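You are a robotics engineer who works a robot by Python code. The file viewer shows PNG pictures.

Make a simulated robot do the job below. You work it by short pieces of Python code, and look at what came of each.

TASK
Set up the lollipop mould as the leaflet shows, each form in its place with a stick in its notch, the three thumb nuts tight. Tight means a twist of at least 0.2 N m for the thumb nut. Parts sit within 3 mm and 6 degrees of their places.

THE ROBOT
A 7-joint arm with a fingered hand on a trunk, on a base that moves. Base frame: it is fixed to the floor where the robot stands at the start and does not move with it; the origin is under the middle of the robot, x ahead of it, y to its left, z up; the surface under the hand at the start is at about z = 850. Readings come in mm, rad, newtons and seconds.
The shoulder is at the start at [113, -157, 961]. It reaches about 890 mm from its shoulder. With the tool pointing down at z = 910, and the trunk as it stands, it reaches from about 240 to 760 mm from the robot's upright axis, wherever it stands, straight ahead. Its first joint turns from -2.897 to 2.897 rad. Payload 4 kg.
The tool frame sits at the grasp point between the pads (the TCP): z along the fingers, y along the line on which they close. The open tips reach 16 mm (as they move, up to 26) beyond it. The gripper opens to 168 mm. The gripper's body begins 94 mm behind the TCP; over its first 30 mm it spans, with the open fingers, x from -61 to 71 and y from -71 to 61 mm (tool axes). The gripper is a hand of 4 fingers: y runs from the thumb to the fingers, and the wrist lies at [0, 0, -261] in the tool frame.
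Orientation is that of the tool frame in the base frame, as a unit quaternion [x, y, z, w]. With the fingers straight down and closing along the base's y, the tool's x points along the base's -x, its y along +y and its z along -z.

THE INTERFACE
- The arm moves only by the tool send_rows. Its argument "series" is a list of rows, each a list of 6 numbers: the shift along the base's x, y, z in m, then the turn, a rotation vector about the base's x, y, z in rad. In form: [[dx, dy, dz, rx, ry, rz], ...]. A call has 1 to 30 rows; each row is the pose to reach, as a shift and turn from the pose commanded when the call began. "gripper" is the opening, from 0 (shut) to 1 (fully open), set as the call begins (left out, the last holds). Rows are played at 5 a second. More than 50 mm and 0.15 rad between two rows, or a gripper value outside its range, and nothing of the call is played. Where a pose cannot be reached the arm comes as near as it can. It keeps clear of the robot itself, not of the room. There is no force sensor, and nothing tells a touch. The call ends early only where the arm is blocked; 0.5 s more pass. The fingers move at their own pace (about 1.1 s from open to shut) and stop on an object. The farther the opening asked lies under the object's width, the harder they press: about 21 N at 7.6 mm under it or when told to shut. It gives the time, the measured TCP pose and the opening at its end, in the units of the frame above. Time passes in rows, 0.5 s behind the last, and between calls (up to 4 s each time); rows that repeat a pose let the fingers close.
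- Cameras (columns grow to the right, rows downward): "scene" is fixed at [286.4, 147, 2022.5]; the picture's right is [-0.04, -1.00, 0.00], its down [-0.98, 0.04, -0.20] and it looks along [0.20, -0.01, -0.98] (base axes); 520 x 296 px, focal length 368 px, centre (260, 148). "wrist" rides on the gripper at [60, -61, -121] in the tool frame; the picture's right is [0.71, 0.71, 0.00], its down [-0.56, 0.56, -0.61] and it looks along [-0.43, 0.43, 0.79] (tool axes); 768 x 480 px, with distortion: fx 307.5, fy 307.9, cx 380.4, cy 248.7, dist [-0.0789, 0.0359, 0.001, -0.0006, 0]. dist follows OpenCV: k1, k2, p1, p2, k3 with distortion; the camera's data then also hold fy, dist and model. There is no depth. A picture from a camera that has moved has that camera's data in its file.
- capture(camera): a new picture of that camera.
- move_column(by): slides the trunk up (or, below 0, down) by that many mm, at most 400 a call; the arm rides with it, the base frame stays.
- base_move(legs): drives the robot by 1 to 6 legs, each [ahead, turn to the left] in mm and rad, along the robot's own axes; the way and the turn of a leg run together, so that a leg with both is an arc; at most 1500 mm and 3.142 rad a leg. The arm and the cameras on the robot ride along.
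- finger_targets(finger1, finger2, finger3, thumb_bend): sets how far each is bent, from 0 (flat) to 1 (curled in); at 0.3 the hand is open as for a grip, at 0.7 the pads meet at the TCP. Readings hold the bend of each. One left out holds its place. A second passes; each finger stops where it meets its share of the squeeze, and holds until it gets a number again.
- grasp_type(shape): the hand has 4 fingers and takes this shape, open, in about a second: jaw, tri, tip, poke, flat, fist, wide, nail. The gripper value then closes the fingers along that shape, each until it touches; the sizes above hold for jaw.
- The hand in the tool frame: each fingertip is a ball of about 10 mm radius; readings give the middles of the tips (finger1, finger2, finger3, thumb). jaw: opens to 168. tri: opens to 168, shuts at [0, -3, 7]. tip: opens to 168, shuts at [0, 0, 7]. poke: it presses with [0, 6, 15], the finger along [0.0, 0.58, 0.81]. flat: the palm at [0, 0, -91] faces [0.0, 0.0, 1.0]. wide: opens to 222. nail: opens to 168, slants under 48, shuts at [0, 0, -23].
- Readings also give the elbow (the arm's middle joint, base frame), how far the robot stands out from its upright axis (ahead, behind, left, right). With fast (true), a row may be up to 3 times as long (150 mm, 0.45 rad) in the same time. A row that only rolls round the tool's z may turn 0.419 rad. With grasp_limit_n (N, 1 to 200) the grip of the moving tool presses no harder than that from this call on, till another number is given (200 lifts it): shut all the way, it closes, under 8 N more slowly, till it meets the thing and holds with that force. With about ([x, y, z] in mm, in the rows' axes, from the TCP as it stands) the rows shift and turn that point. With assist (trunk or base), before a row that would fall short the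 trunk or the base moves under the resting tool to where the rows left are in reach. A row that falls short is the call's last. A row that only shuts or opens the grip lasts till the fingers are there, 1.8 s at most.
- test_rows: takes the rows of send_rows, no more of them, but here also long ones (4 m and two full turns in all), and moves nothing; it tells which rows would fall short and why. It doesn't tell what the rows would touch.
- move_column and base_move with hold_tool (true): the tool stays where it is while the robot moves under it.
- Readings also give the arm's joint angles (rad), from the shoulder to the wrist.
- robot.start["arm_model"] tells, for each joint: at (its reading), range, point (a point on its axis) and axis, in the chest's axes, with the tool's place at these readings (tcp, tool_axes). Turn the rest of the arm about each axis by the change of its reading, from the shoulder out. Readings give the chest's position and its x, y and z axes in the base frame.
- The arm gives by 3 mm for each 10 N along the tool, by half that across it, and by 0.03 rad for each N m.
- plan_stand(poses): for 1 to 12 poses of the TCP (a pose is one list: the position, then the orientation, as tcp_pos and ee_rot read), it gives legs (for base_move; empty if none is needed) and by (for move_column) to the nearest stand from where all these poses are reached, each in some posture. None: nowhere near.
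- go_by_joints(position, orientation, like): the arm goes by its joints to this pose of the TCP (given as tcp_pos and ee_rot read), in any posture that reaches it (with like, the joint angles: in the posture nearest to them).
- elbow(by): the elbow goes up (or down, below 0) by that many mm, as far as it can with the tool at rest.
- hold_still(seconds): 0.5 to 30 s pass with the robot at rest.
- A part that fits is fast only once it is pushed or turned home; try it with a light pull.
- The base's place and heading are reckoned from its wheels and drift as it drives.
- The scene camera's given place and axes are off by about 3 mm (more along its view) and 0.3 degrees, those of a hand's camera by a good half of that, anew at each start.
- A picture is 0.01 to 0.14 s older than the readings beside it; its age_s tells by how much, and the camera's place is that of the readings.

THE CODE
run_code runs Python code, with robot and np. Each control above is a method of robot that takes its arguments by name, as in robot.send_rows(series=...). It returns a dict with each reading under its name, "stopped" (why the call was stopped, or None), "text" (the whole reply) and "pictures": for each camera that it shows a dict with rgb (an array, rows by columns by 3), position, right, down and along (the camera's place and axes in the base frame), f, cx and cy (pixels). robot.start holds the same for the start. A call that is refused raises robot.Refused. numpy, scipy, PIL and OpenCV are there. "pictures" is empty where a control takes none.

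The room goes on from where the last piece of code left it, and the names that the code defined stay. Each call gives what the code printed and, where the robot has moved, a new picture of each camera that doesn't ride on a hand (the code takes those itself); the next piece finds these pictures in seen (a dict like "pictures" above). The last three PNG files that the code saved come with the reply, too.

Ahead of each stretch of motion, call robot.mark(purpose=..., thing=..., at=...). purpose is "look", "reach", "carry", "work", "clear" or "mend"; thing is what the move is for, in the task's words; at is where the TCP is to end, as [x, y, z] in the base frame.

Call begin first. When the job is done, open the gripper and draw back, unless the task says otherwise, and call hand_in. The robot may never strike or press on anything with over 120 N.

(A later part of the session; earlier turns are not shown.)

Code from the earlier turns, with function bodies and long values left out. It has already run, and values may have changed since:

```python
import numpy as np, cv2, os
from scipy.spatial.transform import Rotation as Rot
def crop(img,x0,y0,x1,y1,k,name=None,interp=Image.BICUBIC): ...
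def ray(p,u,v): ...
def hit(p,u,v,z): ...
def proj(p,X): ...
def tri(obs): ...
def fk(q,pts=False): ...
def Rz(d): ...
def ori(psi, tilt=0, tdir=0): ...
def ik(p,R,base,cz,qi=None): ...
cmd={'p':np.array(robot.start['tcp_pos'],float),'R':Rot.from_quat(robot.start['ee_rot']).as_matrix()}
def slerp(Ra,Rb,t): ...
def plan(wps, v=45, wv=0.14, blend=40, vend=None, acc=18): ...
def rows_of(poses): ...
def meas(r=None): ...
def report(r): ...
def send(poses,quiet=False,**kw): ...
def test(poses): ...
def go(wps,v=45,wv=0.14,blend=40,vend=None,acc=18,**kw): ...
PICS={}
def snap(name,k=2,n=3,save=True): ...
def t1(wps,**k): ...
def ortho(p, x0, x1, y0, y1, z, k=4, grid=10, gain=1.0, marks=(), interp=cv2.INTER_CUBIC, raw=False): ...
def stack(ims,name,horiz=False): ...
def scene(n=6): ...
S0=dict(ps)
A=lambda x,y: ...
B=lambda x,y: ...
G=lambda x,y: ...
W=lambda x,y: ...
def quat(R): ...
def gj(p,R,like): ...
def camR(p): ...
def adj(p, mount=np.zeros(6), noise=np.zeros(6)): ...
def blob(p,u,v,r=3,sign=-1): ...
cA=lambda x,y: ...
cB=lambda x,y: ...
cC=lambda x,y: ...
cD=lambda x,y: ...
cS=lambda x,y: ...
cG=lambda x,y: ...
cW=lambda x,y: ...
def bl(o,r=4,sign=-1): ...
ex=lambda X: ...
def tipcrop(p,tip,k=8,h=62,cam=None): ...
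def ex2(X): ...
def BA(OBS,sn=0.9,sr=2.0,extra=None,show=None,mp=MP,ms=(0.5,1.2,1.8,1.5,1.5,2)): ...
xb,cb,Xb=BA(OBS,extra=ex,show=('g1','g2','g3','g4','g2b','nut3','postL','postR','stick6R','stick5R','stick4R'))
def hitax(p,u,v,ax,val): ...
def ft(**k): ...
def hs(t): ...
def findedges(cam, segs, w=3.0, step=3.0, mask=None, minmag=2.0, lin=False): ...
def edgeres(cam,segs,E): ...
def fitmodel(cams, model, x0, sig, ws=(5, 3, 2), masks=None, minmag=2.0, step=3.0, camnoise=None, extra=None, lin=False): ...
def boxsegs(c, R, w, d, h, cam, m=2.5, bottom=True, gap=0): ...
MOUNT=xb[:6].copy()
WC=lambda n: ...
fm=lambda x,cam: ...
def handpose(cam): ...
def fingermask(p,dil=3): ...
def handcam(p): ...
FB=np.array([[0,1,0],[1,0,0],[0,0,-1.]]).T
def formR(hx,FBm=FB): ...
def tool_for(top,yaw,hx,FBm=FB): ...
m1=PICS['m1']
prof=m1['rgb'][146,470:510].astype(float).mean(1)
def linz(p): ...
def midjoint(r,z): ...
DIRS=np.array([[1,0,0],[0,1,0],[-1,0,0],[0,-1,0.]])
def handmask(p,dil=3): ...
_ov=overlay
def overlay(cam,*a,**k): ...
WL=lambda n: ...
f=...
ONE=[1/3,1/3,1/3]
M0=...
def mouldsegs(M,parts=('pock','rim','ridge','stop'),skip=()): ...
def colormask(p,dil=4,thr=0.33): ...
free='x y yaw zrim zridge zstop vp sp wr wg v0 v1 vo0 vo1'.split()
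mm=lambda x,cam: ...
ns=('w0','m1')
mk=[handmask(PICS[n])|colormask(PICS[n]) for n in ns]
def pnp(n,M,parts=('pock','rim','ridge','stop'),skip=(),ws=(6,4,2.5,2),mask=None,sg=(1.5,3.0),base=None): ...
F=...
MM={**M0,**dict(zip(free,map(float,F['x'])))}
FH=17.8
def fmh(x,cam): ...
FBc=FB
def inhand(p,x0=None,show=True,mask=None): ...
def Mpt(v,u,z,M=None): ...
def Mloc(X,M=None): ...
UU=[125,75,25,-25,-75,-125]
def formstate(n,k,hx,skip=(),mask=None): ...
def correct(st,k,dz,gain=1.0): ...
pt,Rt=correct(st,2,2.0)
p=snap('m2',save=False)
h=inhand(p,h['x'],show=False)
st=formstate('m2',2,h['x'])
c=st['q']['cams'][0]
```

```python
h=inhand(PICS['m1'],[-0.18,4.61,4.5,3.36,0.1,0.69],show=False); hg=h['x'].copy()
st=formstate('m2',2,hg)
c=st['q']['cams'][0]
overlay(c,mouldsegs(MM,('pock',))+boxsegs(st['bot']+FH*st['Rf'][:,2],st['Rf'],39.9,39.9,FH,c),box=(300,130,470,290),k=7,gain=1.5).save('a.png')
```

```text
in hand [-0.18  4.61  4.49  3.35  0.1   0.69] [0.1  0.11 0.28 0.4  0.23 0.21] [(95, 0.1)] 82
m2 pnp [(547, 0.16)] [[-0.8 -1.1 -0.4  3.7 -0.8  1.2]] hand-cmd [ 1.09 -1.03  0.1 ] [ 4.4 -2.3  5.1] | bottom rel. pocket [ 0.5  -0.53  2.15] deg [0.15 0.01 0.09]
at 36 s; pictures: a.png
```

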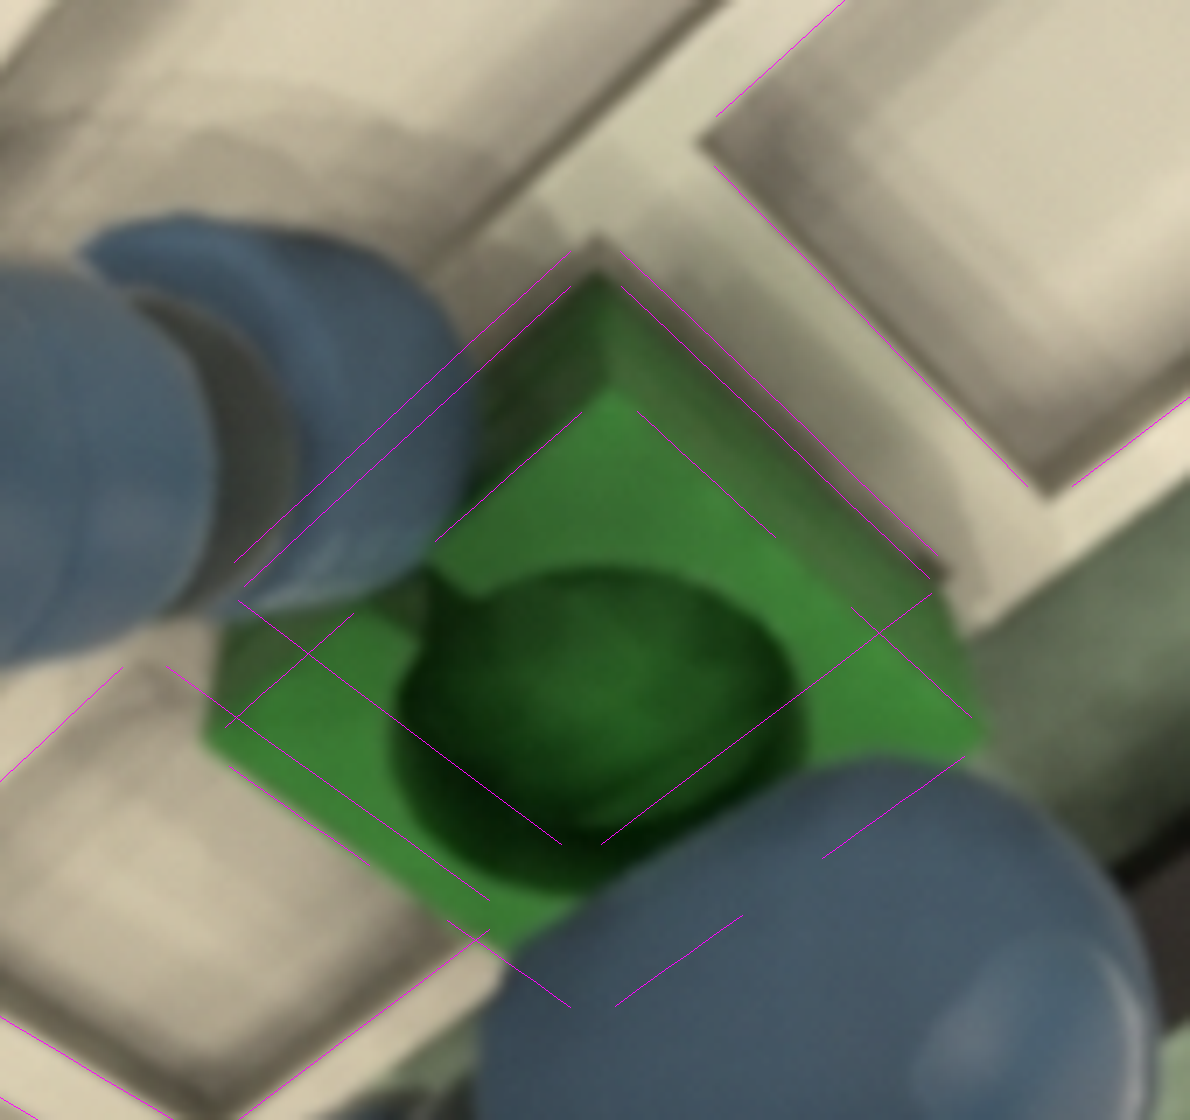

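```python
p1,Rt=correct(st,2,1.0); p2,_=correct(st,2,-4.0)
r=send([(p1,Rt),(p1+[0,0,-1.2],Rt),(p1+[0,0,-3],Rt),(p2,Rt)]); print(r['fingertips'])
p=snap('m3',save=False); st=formstate('m3',2,hg)
c=st['q']['cams'][0]
overlay(c,mouldsegs(MM,('pock',))+boxsegs(st['bot']+FH*st['Rf'][:,2],st['Rf'],39.9,39.9,FH,c),box=(300,130,470,290),k=7,gain=1.5).save('a.png')
```

```text
t 37.4 stop None tcp [ 509.6 -184.7  884.7] err [ 0.8 -1.1  0.1] [1.6 1.  1.1] gap 117.8 q [ 0.3   0.16  0.24  2.21 -0.03  0.64 -0.47] chest [-0.2, -0.1, 1096.9]
[[128.8, -0.3, -18.7], [0.5, 31.8, 9.5], [23.4, 0.0, -52.1], [0.7, -21.6, 7.0]]
m3 pnp [(564, 0.18)] [[-0.5 -1.3 -0.2  2.2  0.4  1.8]] hand-cmd [ 1.31 -1.08  0.53] [ 6.9 -1.9  5. ] | bottom rel. pocket [ 0.21  0.   -3.57] deg [ 0.14  0.03 -0.  ]
at 37 s; pictures: scene, a.png
```

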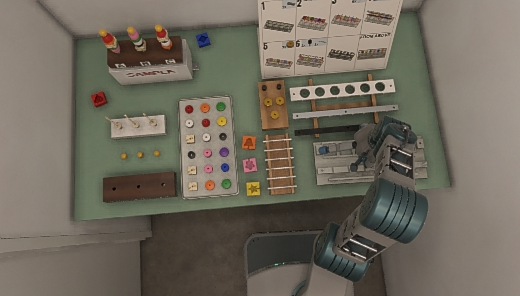

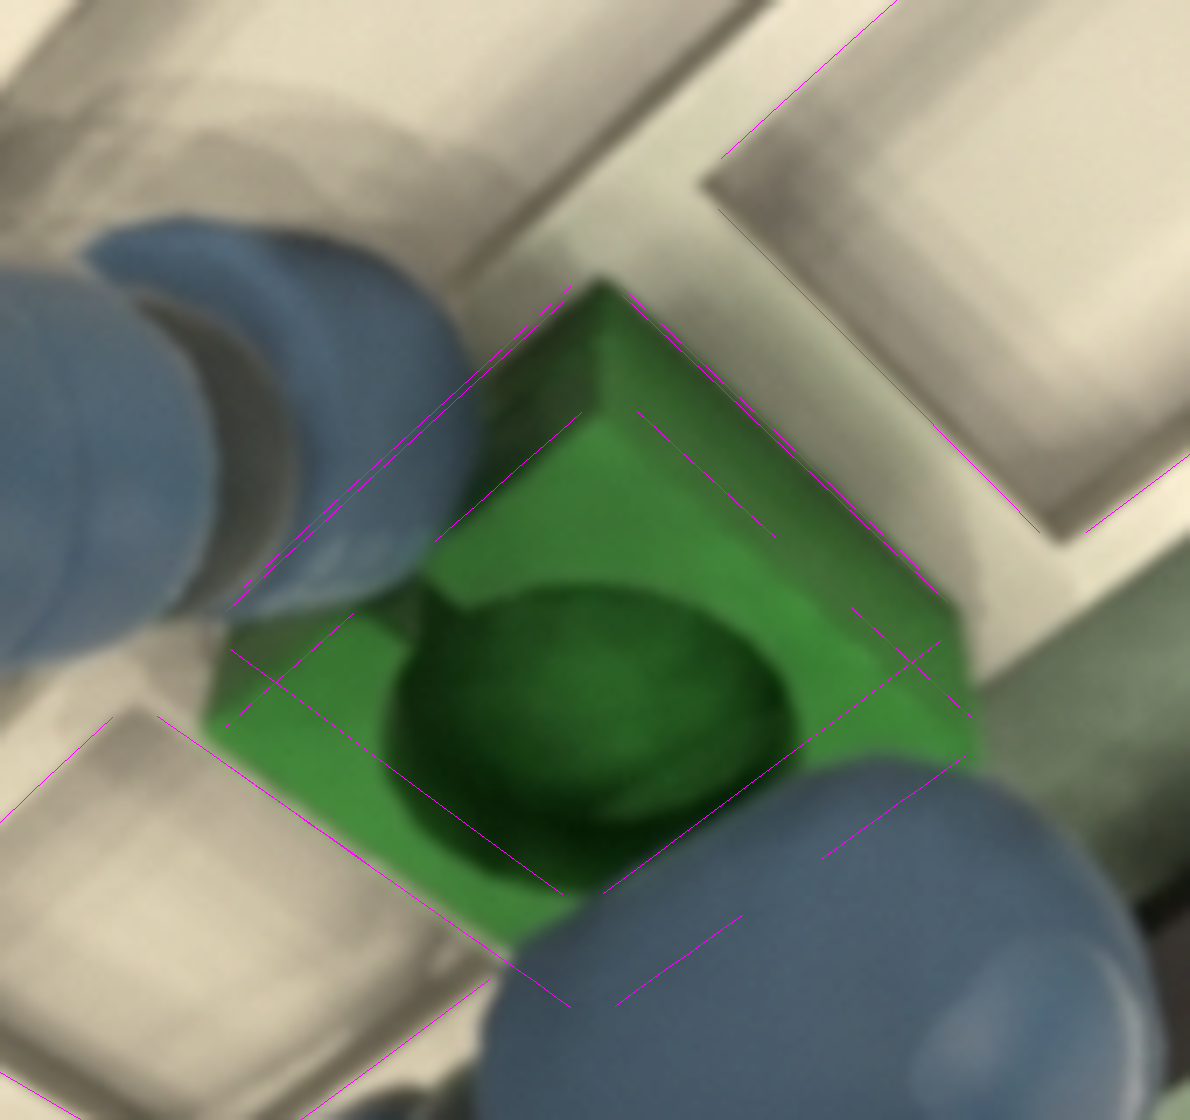

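```python
CH={'green':[-0.8,1.0,-0.3]}
def fmc(x,cam):
    Rf=formR(x,FBc); S=boxsegs(x[:3],Rf,39.9,39.9,FH,cam); out=[]
    for s in S:
        mid=(s[0]+s[1])/2; rel=Rf.T@(mid-x[:3]); a=np.zeros(3); j=np.argmax(np.abs(rel[:2])); a[j]=np.sign(rel[j]); a=Rf@a
        facing=(cam['position']-mid)@a>0
        out.append((s[0],s[1],CHc,-a) if (rel[2]<-5 or not facing) else s)
    return out
CHc=CH['green']
for n,x0 in (('m1',hg),('m2',hg),('m3',hg+[0,0,0,0,8,0]),('m3',hg+[0,0,0,0,-8,0])):
    c=linz(handcam(PICS[n])); hh=fitmodel([c],fmc,x0,[3,5,3,6,8,8],ws=(4,3,2),masks=[fingermask(PICS[n],4)],minmag=0.3,step=2); print(n,hh['x'].round(2),hh['rms'])
    if n=='m3' and x0[4]<0: pass
    hh3=hh if n!='m3' or x0[4]>0 or hh['rms'][0][1]<hh3['rms'][0][1] else hh3
st=formstate('m3',2,hh3['x'])
for su in (1,-1): print('edge u',su,(Mloc(st['bot']+su*19.95*st['Rf'][:,1])-[MM['vp'],UU[2],MM['zrim']]).round(2))
overlay(c,fmc(hh3['x'],c),E=hh3['E'][0],k=7,gain=1.5).save('a.png')
```

```text
m1 [0.23 4.08 3.42 4.07 0.3  0.94] [(95, 0.11)]
m2 [ 0.04  4.21  3.75  4.1  -0.11  1.11] [(95, 0.09)]
m3 [-0.55  3.99  3.02  4.24  6.47  0.83] [(94, 0.11)]
m3 [ 1.62  4.01  3.03 -1.6  -4.26 -0.86] [(88, 0.21)]
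m3 pnp [(564, 0.18)] [[-0.5 -1.3 -0.2  2.2  0.4  1.8]] hand-cmd [ 1.31 -1.08  0.53] [ 6.9 -1.9  5. ] | bottom rel. pocket [-0.78  1.59 -2.02] deg [6.51 0.95 0.04]
edge u 1 [-0.78 21.42  0.24]
edge u -1 [ -0.79 -18.23  -4.28]
at 37 s; pictures: a.png
```

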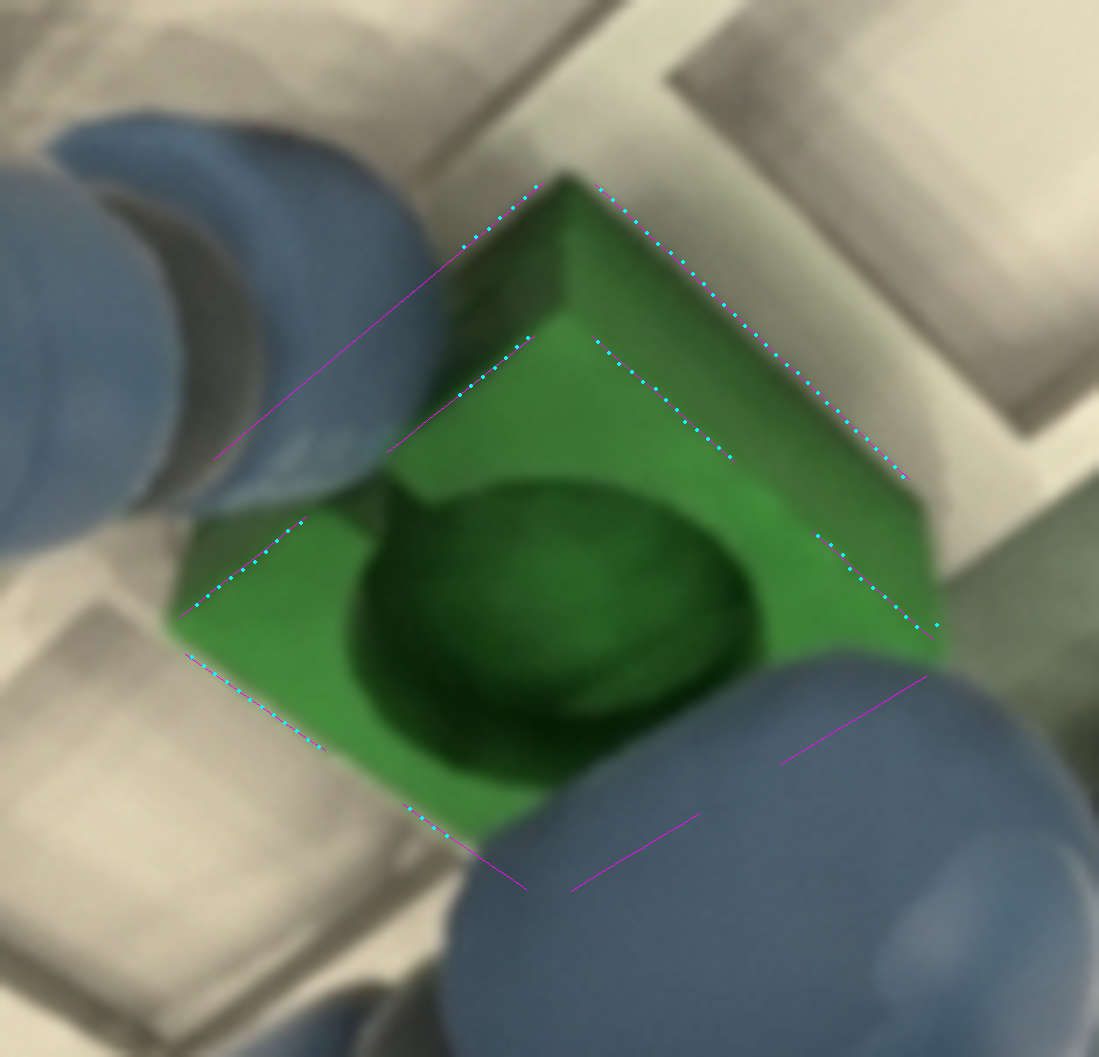

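```python
robot.mark(purpose='work',thing='green form',at=(cmd['p']+[0.4,-2,0]).round().tolist())
d=Rz(MM['yaw'])@np.array([0.45,-1.95,0]); p0=cmd['p'].copy()
r=send([(p0+0.4*d+[0,0,0.7],cmd['R']),(p0+d+[0,0,0.7],cmd['R']),(p0+d+[0,0,0.0],cmd['R'])]); print(r['fingertips'])
p=snap('m4',save=False)
c=linz(handcam(p)); hh=fitmodel([c],fmc,hh3['x'],[3,5,3,6,8,8],ws=(4,3,2),masks=[fingermask(p,4)],minmag=0.3,step=2); print(hh['x'].round(2),hh['rms'])
st=formstate('m4',2,hh['x'])
for su in (1,-1): print('edge u',su,(Mloc(st['bot']+su*19.95*st['Rf'][:,1])-[MM['vp'],UU[2],MM['zrim']]).round(2))
c=st['q']['cams'][0]
overlay(c,mouldsegs(MM,('pock',))+boxsegs(st['bot']+FH*st['Rf'][:,2],st['Rf'],39.9,39.9,FH,c),box=(300,130,470,290),k=6,gain=1.5).save('a.png')
```

```text
t 38.1 stop None tcp [ 509.6 -185.2  884.6] err [ 0.3  0.3 -0. ] [ 2.9 -0.4  4. ] gap 117.8 q [ 0.3   0.16  0.24  2.21 -0.03  0.64 -0.47] chest [-0.3, 0.0, 1096.8]
[[128.8, -0.3, -18.7], [0.5, 31.8, 9.5], [23.4, 0.0, -52.1], [0.7, -21.6, 7.0]]
[-0.12  4.05  3.14  4.    4.83  0.88] [(93, 0.11)]
m4 pnp [(564, 0.19)] [[-0.4 -0.6  0.8  2.7  0.1  1.3]] hand-cmd [0.84 0.3  0.48] [ 7.6 -2.3  6. ] | bottom rel. pocket [-0.63  0.98 -2.23] deg [4.91 0.67 0.  ]
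edge u 1 [-0.62 20.85 -0.53]
edge u -1 [ -0.64 -18.9   -3.94]
at 38 s; pictures: scene, a.png
```

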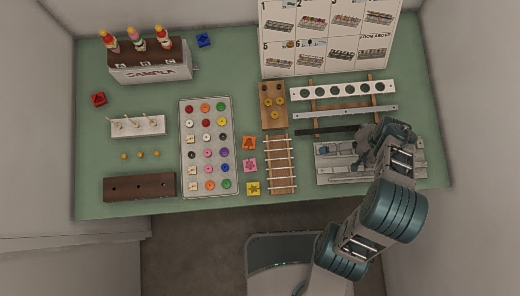

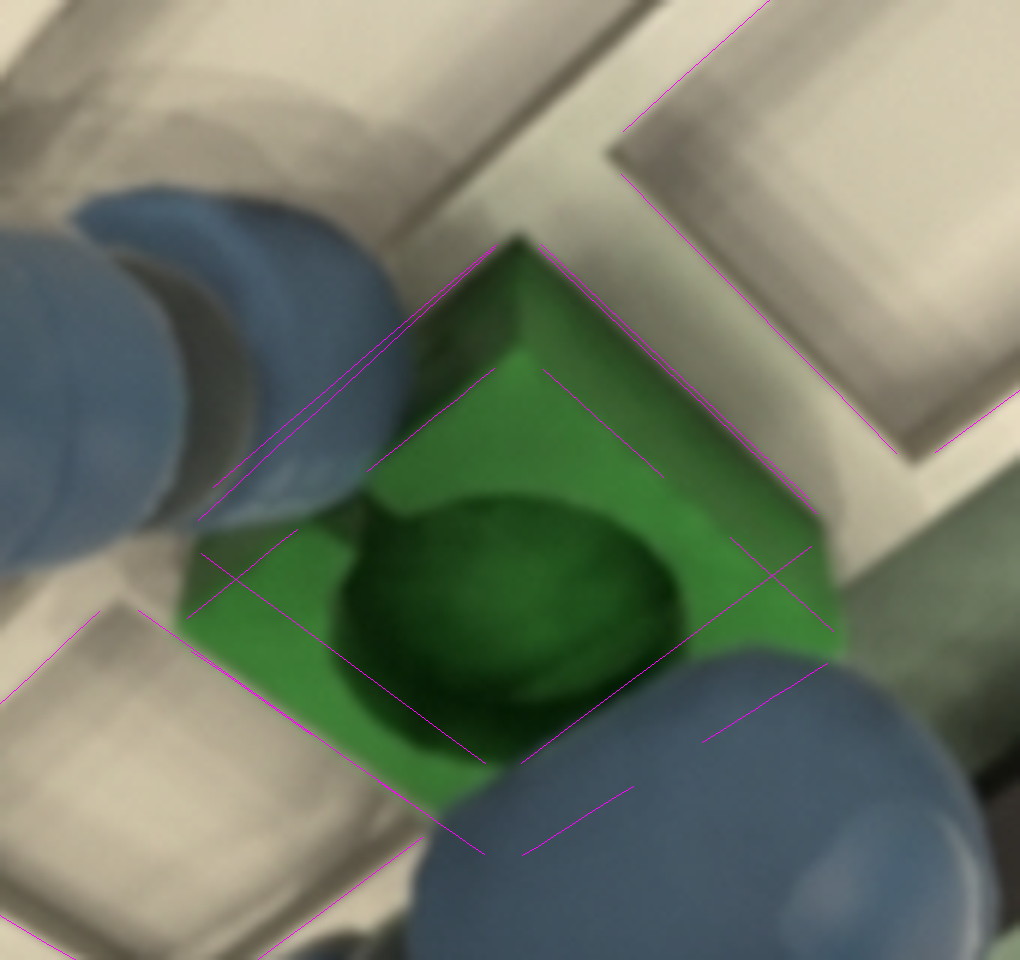

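```python
p0=cmd['p'].copy()
r=send([(p0+[0.1,-0.3,-0.8],cmd['R']),(p0+[0.2,-0.5,-1.8],cmd['R'])]); print(r['fingertips'])
p=snap('m5',save=False)
c=linz(handcam(p)); hh=fitmodel([c],fmc,hh['x']-[0,0,0,0,2,0],[3,5,3,6,8,8],ws=(4,3,2),masks=[fingermask(p,4)],minmag=0.3,step=2); print(hh['x'].round(2),hh['rms'])
st=formstate('m5',2,hh['x'])
c=st['q']['cams'][0]
overlay(c,mouldsegs(MM,('pock',))+boxsegs(st['bot']+FH*st['Rf'][:,2],st['Rf'],39.9,39.9,FH,c),box=(300,130,470,290),k=6,gain=1.5).save('a.png')
```

```text
t 38.6 stop None tcp [ 509.9 -185.7  885.3] err [0.4 0.3 2.5] [ 2.9 -0.4  4. ] gap 117.7 q [ 0.3   0.16  0.24  2.21 -0.03  0.64 -0.47] chest [-0.5, 0.2, 1096.9]
[[128.8, -0.3, -18.7], [0.3, 33.1, 10.3], [23.4, 0.0, -52.1], [0.7, -21.6, 7.0]]
[-0.24  4.37  3.28  3.95  5.21  0.87] [(93, 0.12)]
m5 pnp [(563, 0.18)] [[-0.3 -0.5  0.8  2.4  0.5  1.1]] hand-cmd [0.48 0.66 2.04] [ 7.6 -2.   7. ] | bottom rel. pocket [-0.46  0.84 -2.58] deg [5.29 0.65 0.08]
at 39 s; pictures: scene, a.png
```

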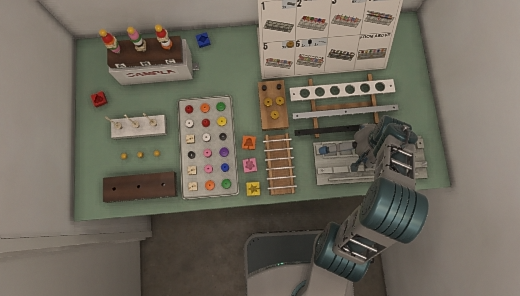

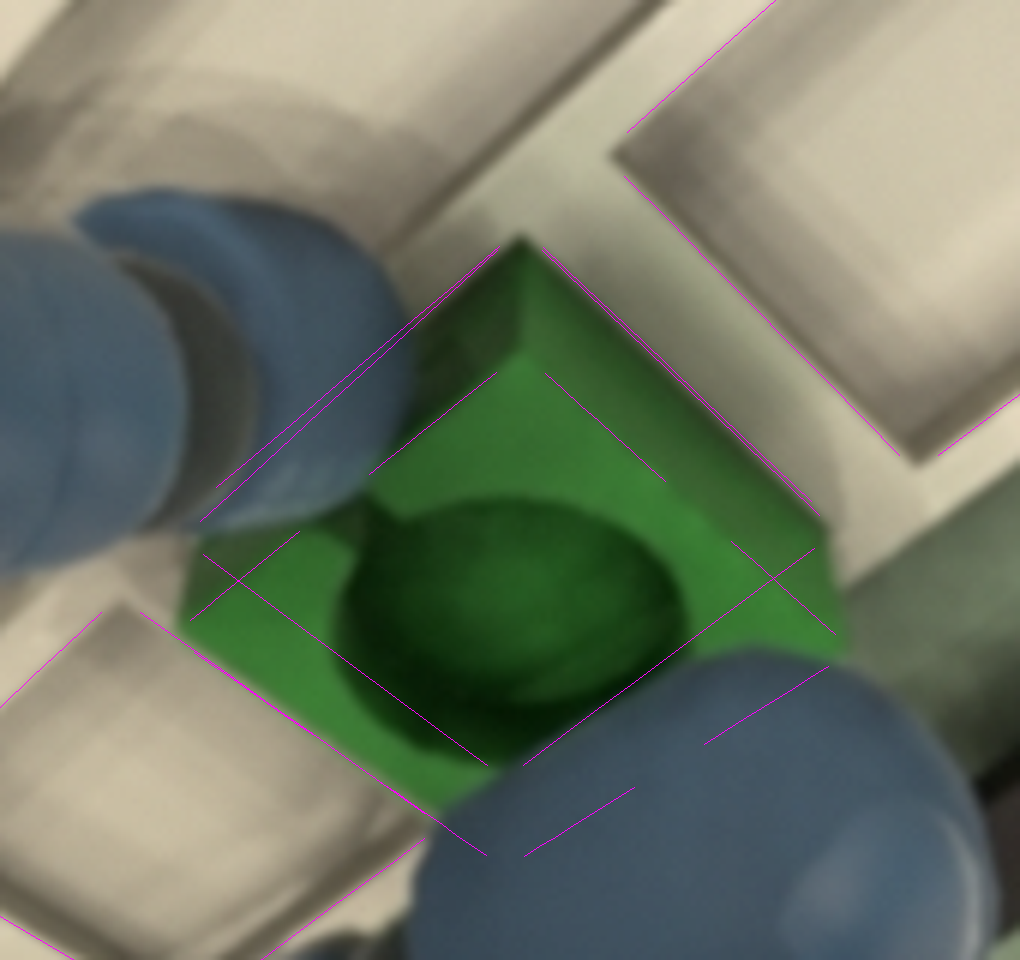

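```python
p0=cmd['p'].copy()
r=send([(p0+[0,-0.2,1.6],cmd['R']),(p0+[0,-0.7,2.6],cmd['R'])])
p=snap('m6',save=False)
c=linz(handcam(p)); hh=fitmodel([c],fmc,hh['x'],[3,5,3,6,8,8],ws=(4,3,2),masks=[fingermask(p,4)],minmag=0.3,step=2); print(hh['x'].round(2),hh['rms'])
st=formstate('m6',2,hh['x'])
robot.mark(purpose='clear',thing='green form',at=cmd['p'].round().tolist())
r=ft(finger2=0.55,thumb_bend=0.55)
p=snap('m7',save=False)
def seated(n,k,color,skip=(),name='a.png',x0=None):
    global CHc
    CHc=CH[color]; q=pnp(n,MM,skip=skip); c=q['cams'][0]
    def md(x,cam):
        Rf=Rz(MM['yaw'])@Rot.from_rotvec(np.radians(x[3:6])).as_matrix(); top=Mpt(MM['vp']+x[0],UU[k]+x[1],MM['zrim']+x[2]); out=[]
        for s in boxsegs(top,Rf,39.9,39.9,FH,cam,bottom=False):
            mid=(s[0]+s[1])/2; rel=Rf.T@(mid-top); a=np.zeros(3); j=np.argmax(np.abs(rel[:2])); a[j]=np.sign(rel[j]); a=Rf@a
            out.append(s if (cam['position']-mid)@a>0 else (s[0],s[1],CHc,-a))
        return out
    f=fitmodel([c],md,x0 or [0,0,14,0,0,0],[1,1,3,4,4,2],ws=(4,3,2),masks=[handmask(PICS[n],0)],minmag=0.3,step=2)
    print(n,color,'top rel. pocket',f['x'].round(2),f['sd'].round(2),f['rms'])
    im=overlay(c,md(f['x'],c),E=f['E'][0],k=6,gain=1.5)
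    if name: im.save(name)
    return f,im
seated('m7',2,'green')
```

```text
t 39.5 stop None tcp [ 509.4 -186.1  886.3] err [-0.1  0.6  0.9] [5.8 2.5 1.2] gap 117.7 q [ 0.3   0.16  0.24  2.2  -0.03  0.65 -0.47] chest [-0.2, 0.1, 1096.8]
[-0.05  4.25  3.63  5.47  4.23  1.3 ] [(94, 0.15)]
m6 pnp [(571, 0.19)] [[ 0.1 -0.6  0.1  2.4  0.3  1. ]] hand-cmd [ 1.13  0.38 -0.27] [ 8.3 -0.6  6.6] | bottom rel. pocket [-0.42 -0.24 -2.67] deg [ 4.35  2.24 -0.41]
t 40.5 None [0.0, 0.55, 1.0, 0.55] [[128.8, -0.3, -18.7], [0.0, 41.6, 7.1], [23.4, 0.0, -52.1], [-0.3, -41.5, 7.8]] 122.6 fingers [509.6, -187.0, 885.1]
m7 green top rel. pocket [-0.23  0.28 12.29 -0.57  0.54 -0.27] [0.23 0.17 0.39 0.44 0.47 0.21] [(73, 0.06)]
at 41 s; pictures: scene, a.png
```

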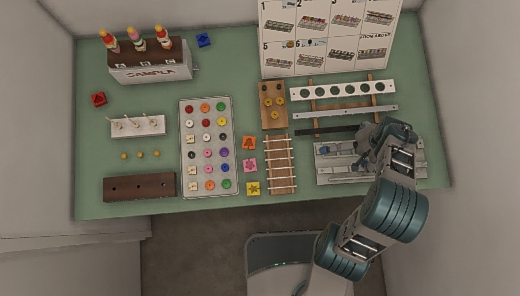

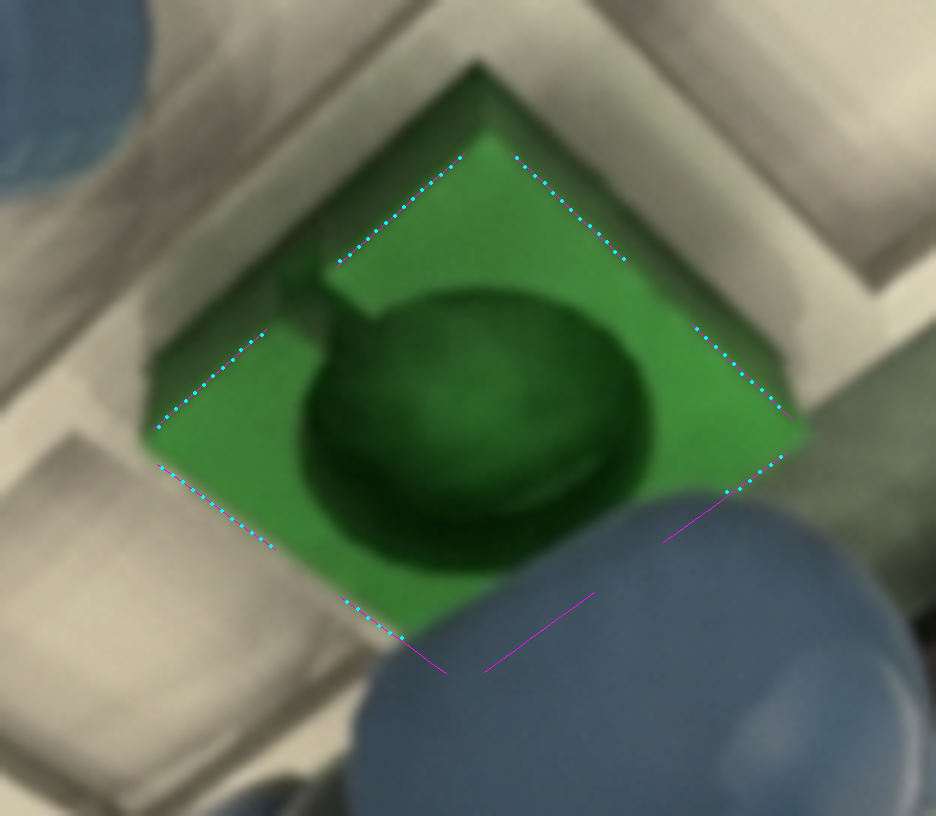

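```python
SC=lambda p:adj(p,xb[6:12])
print('candy',tri([(WC(n),u/2-.5,v/2-.5) for n,u,v in [('g2',920,83),('g4',899,93),('g8',954,124),('g11',991,183)]]))
CH.update(orange=[1.0,-0.6,-0.6],pink=[1.0,-1.2,0.3],yellow=[0.5,0.5,-1.2],red=[1.0,-0.8,-0.3],blue=[-0.6,-0.4,1.2])
def formsegs(top,Rf,cam,color,bottom=True):
    out=[]
    for s in boxsegs(top,Rf,39.9,39.9,FH,cam,bottom=bottom):
        mid=(s[0]+s[1])/2; rel=Rf.T@(mid-top); a=np.zeros(3); j=np.argmax(np.abs(rel[:2])); a[j]=np.sign(rel[j]); a=Rf@a
        facing=(cam['position']-mid)@a>0.1*np.linalg.norm(cam['position']-mid)
        out.append((s[0],s[1],CH[color],-a) if (rel[2]<-5 or not facing) else s)
    return out
def findform(ns,color,x,y,yaw,ws=(8,5,3,2),name='a.png',zs=0.5):
    md=lambda v,cam:formsegs(v[:3],Rz(v[3]),cam,color)
    f=fitmodel([WL(n) for n in ns],md,[x,y,867.8,yaw],[6,6,zs,8],ws=ws,masks=[handmask(PICS[n],0) for n in ns],minmag=0.4,step=2,camnoise=(0.9,2.0))
    print(color,f['x'].round(2),f['sd'].round(2),f['rms'])
    if name: stack([overlay(c,md(f['x'],c),E=E,k=4,pad=10) for c,E in zip(f['cams'],f['E'])][-3:],name,True)
    return f
print([hit(WC('g11'),u/2,v/2,867.8).round(1) for u,v in [(53,152),(280,297),(352,153)]])
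fo=findform(['g4','g10','g11'],'orange',546.5,170.5,-4)
stack([ortho(SC(S0),360,590,130,330,867,5,gain=1.3)],'b.png')
```

```text
candy (array([674.6, 259.6, 870.1]), [array([-1.3, -0.5]), array([0.7, 3. ]), array([-0.2, -2.6]), array([ 1.1, -0.7])])
[array([529.3, 156. , 867.8]), array([568.2, 151.2, 867.8]), array([573.4, 189.8, 867.8])]
orange [545.59 170.13 865.07  -7.75] [0.55 0.56 0.37 0.1 ] [(133, 0.43), (151, 0.29), (171, 0.21)]
at 41 s; pictures: b.png
```

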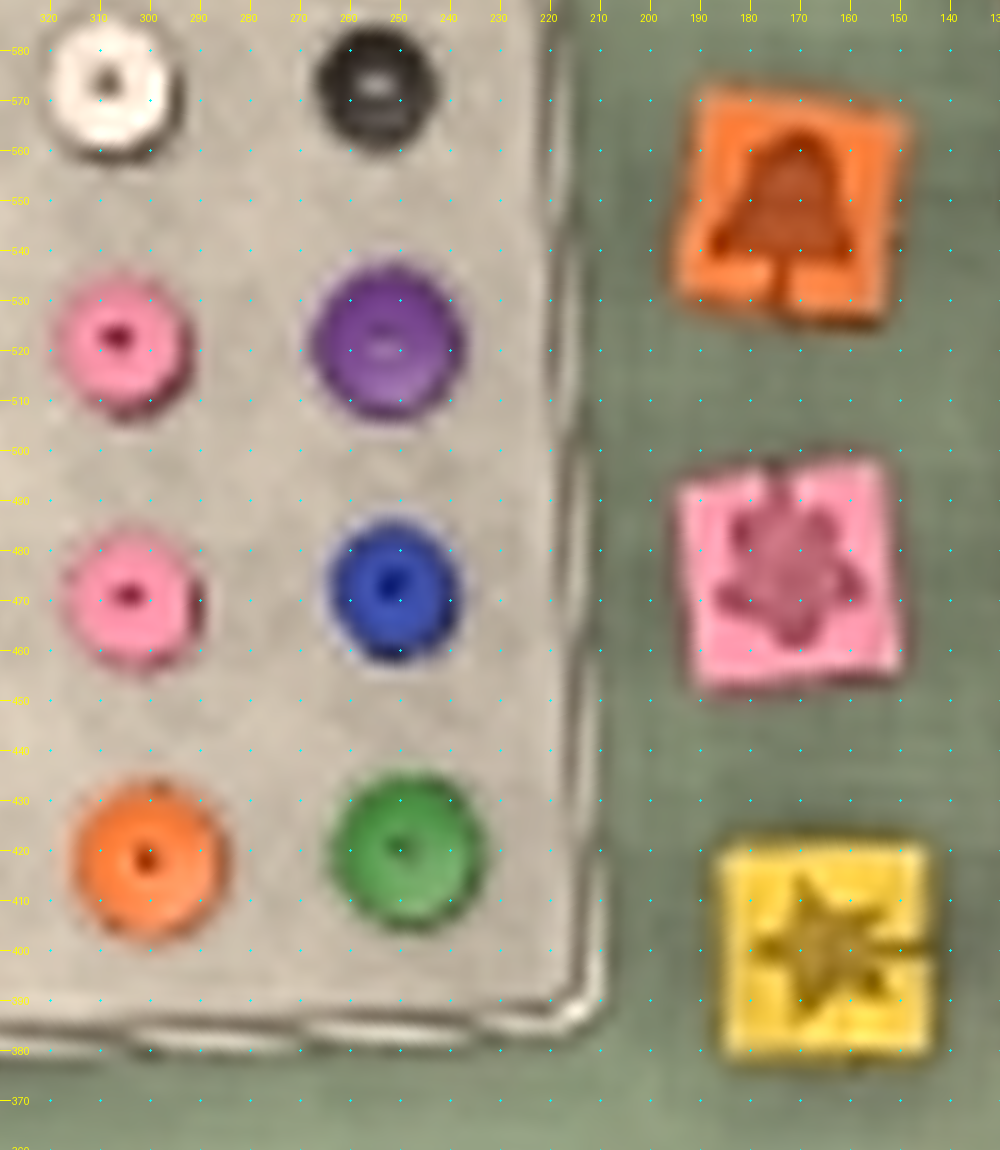

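```python
Ro=ori(-97.7,3,-97.7+180); po=np.array([548.5,171.5,906])
robot.mark(purpose='reach',thing='orange form',at=[548,172,870])
r=go([(cmd['p']+[0,0,50],cmd['R']),(po+[0,0,28],Ro),(po,Ro)],blend=28,vend=10)
r=ft(finger2=0.588,thumb_bend=0.588)
p=snap('o1')
fo=findform(['g4','g10','g11','o1'],'orange',549,171.5,-7.7,ws=(5,4,3,2))
print(handpose(fo['cams'][-1])[0]-cmd['p'])
```

```text
t 43.6 stop None tcp [548.  170.9 905.1] err [-0.5 -0.6 -0.9] [1.7 3.3 4.2] gap 122.6 q [-0.34  0.05  0.3   2.02 -0.07  0.8   0.47] chest [-0.2, 0.1, 1096.8]
t 44.5 None [0.0, 0.58, 1.0, 0.58] [[128.8, -0.3, -18.7], [0.3, 34.7, 6.8], [23.4, 0.0, -52.1], [0.2, -34.8, 6.4]] 120.8 fingers [548.1, 170.4, 905.2]
orange [549.3  172.63 866.24  -7.54] [0.47 0.48 0.35 0.09] [(131, 0.2), (151, 0.22), (211, 0.19), (121, 0.26)]
[0.06455528 0.8753545  0.27325743]
at 45 s; pictures: scene, o1.png, a.png
```

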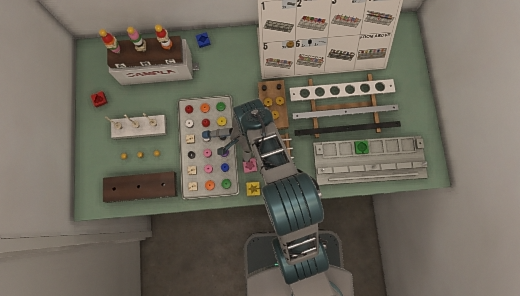

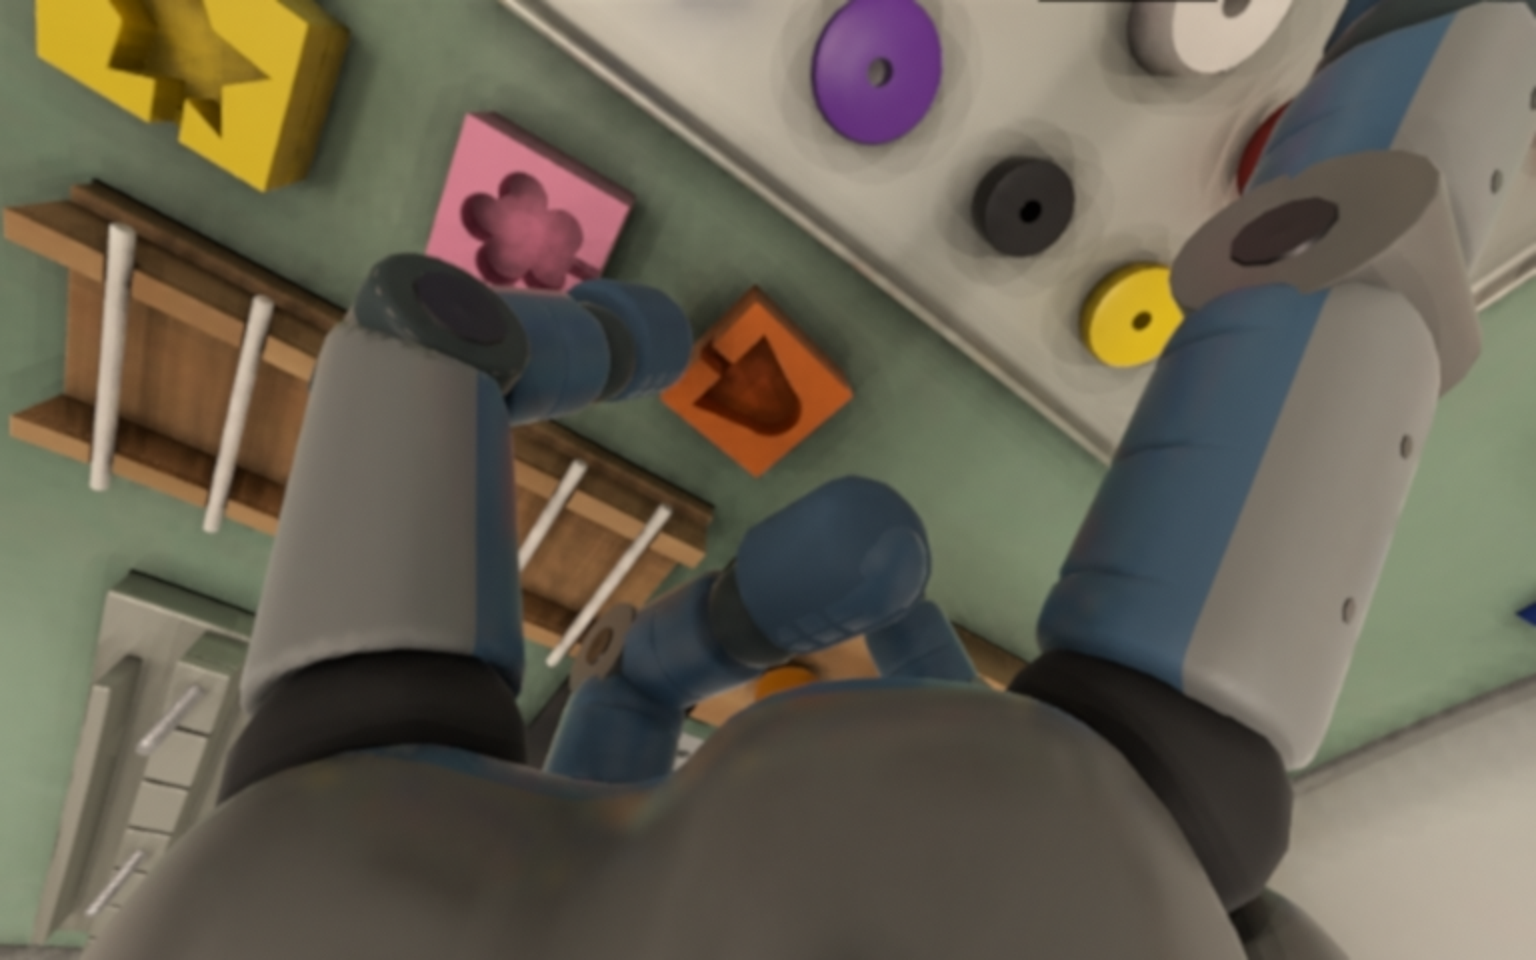

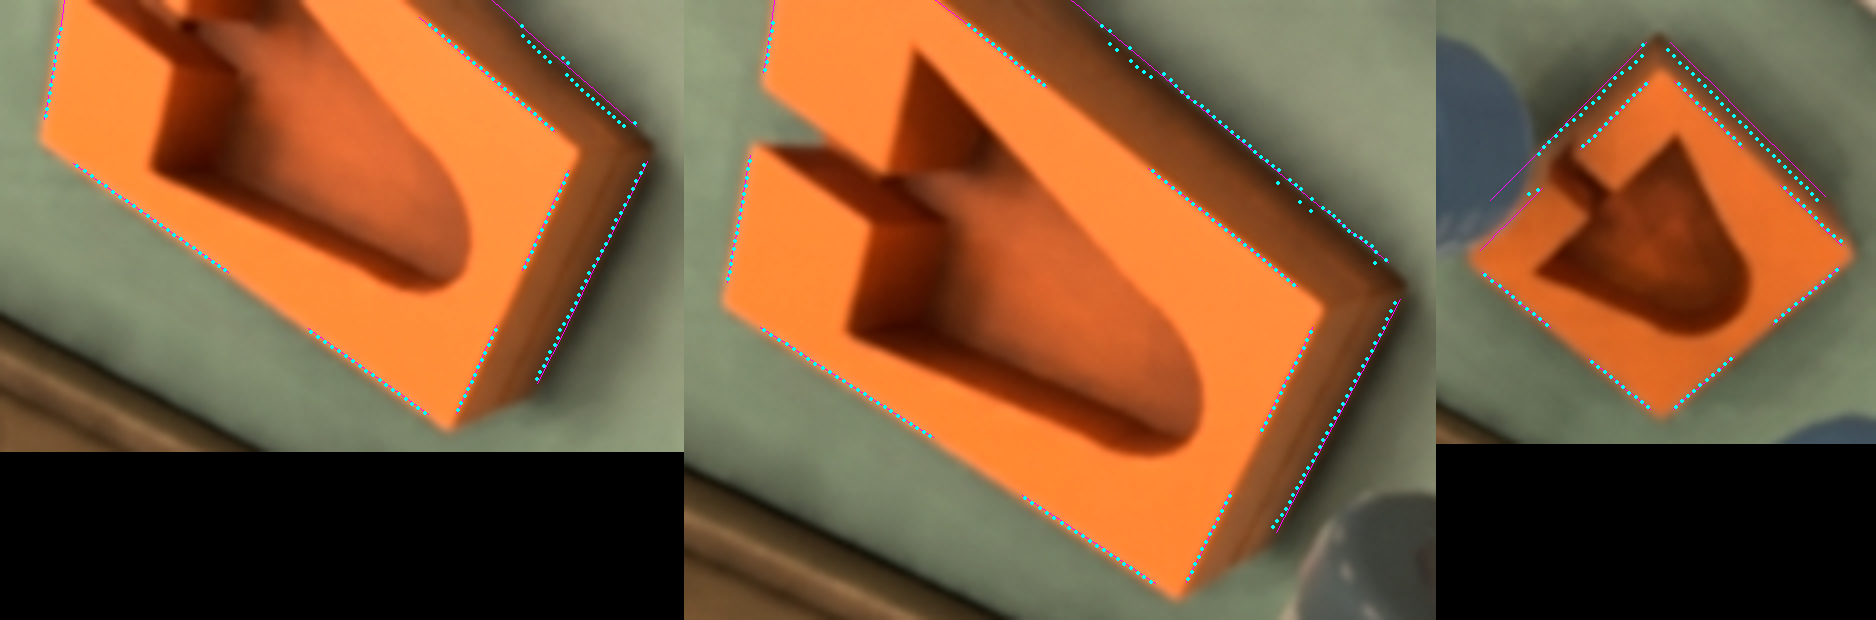

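```python
off=handpose(fo['cams'][-1])[0]-cmd['p']
Ro=ori(-90+fo['x'][3],3,90+fo['x'][3]); C=fo['x'][:3]-[0,0,3.7]; pg=C-6.8*Ro[:,2]-off; print(pg)
r=go([(pg+[0,0,18],Ro),(pg,Ro)],v=16,acc=8,vend=3)
def fmc(x,cam): return formsegs(x[:3],formR(x,FBc),cam,COL)
def inhand(p,x0=None,name='a.png'):
    c=linz(handcam(p)); T=np.array(p['tips']); mid=(T[1]+T[3])/2; tl=np.degrees(np.arctan2(T[1][2]-T[3][2],T[1][1]-T[3][1])); best=None
    mask=fingermask(p,4) if COL!='blue' else handmask(p,0)
    for s in ([[0,mid[1]+dy,mid[2]-4.3,1.3*tl,ry,0] for dy in (0,-2) for ry in (RY,)] if x0 is None else [x0]):
        h=fitmodel([c],fmc,s,[3,5,3,6,6,8],ws=(5,3,2) if x0 is None else (3,2),masks=[mask],minmag=0.3,step=2)
        h['score']=np.sum(np.abs(edgeres(c,fmc(h['x'],c),h['E'][0]))<0.35)
        if best is None or h['score']>best['score']: best=h
    h=best; print('in hand',h['x'].round(2),h['sd'].round(2),h['rms'],h['score'])
    if name: overlay(c,fmc(h['x'],c),E=h['E'][0],k=5,gain=1.5,pts=[T[1],T[3]]).save(name)
    return h
COL='orange'; RY=np.degrees(Rot.from_matrix(Ro.T@ori(-90+fo['x'][3])).as_rotvec())[1]; print(RY)
p=snap('o2',save=False); h=inhand(p,name=None)
assert abs(h['x'][0])<2 and abs(h['x'][1])<3 and 1<h['x'][2]<5
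r=ft(finger2=0.64,thumb_bend=0.617)
p=snap('o3',save=False); h=inhand(p)
```

```text
[549.18602923 171.39836279 869.0609966 ]
t 45.9 stop None tcp [550.  172.1 869. ] err [ 0.8  0.7 -0.1] [1.7 3.3 1.4] gap 120.8 q [-0.34  0.05  0.4   2.04 -0.06  0.68  0.46] chest [-0.1, 0.2, 1096.8]
-3.0000000000000004
in hand [-0.64  0.87  4.56 -0.15 -5.94  0.44] [0.1  0.09 0.24 0.24 0.22 0.15] [(135, 0.15)] 105
t 47.2 None [0.0, 0.63, 1.0, 0.61] [[128.8, -0.3, -18.7], [-0.2, 24.0, 7.8], [23.4, 0.0, -52.1], [-0.1, -30.8, 6.7]] 119.7 fingers [550.6, 171.2, 870.2]
in hand [ 0.01 -4.17  4.64 -1.16 -5.38  0.42] [0.1  0.1  0.23 0.35 0.26 0.2 ] [(124, 0.26)] 79
at 47 s; pictures: scene, a.png
```

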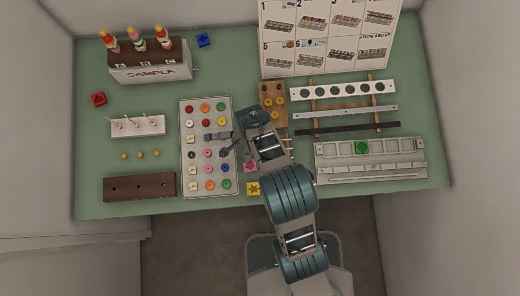

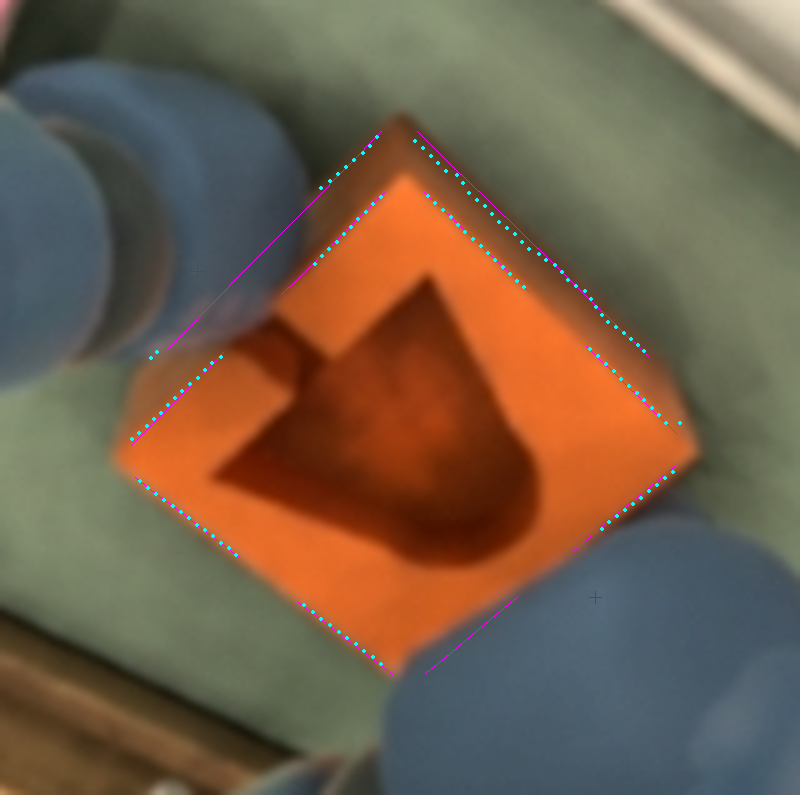

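```python
robot.mark(purpose='carry',thing='orange form',at=[521,-335,905])
r=go([(cmd['p']+[0,0,30],cmd['R'])],v=16,acc=5,vend=10); print(r['fingertips'])
p=snap('o4',save=False); h=inhand(p)
assert h['rms'][0][0]>70 and h['x'][2]<6.5 and h['score']>60
pt,Rt=tool_for(Mpt(MM['vp'],UU[5],MM['zrim']+FH+20),MM['yaw'],h['x']); print(pt)
r=go([(cmd['p']+[-3,-25,35],slerp(cmd['R'],Rt,0.1)),(pt+[2,25,30],Rt),(pt,Rt)],blend=30,vend=8); print(r['fingertips'])
p=snap('o5'); h=inhand(p,h['x'],name='b.png'); st=formstate('o5',5,h['x'],skip=(2,))
```

```text
t 48.4 stop None tcp [548.6 172.6 898.4] err [-0.6  1.2 -0.7] [3.1 1.8 1.4] gap 118.9 q [-0.34  0.05  0.32  2.02 -0.07  0.77  0.47] chest [-0.2, 0.1, 1096.8]
[[128.8, -0.3, -18.7], [0.2, 26.8, 8.2], [23.4, 0.0, -52.1], [0.0, -27.0, 6.7]]
in hand [ 0.41 -1.33  3.67  0.5  -2.65  0.68] [0.08 0.09 0.2  0.34 0.21 0.2 ] [(109, 0.07)] 91
[ 518.22114094 -335.21232676  908.17035212]
t 52.0 stop None tcp [ 520.1 -335.2  909. ] err [1.9 0.  0.8] [ 0.4 -1.4 -1. ] gap 118.8 q [ 0.53  0.18  0.5   1.7  -0.07  0.96 -0.68] chest [-0.2, -0.1, 1096.8]
[[128.8, -0.3, -18.7], [0.2, 26.8, 8.2], [23.4, 0.0, -52.1], [0.0, -27.0, 6.7]]
in hand [ 0.74 -1.24  3.17  0.61 -3.29  0.58] [0.09 0.09 0.23 0.37 0.21 0.2 ] [(104, 0.13)] 90
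o5 pnp [(200, 0.11)] [[-0.5 -0.1 -0.7  2.1  0.4 -0.2]] hand-cmd [ 0.97 -0.83  0.02] [ 2.1 -1.7  0.2] | bottom rel. pocket [ 1.05 -0.7  20.54] deg [-0.53 -0.    0.11]
at 52 s; pictures: scene, a.png, o5.png, b.png
```

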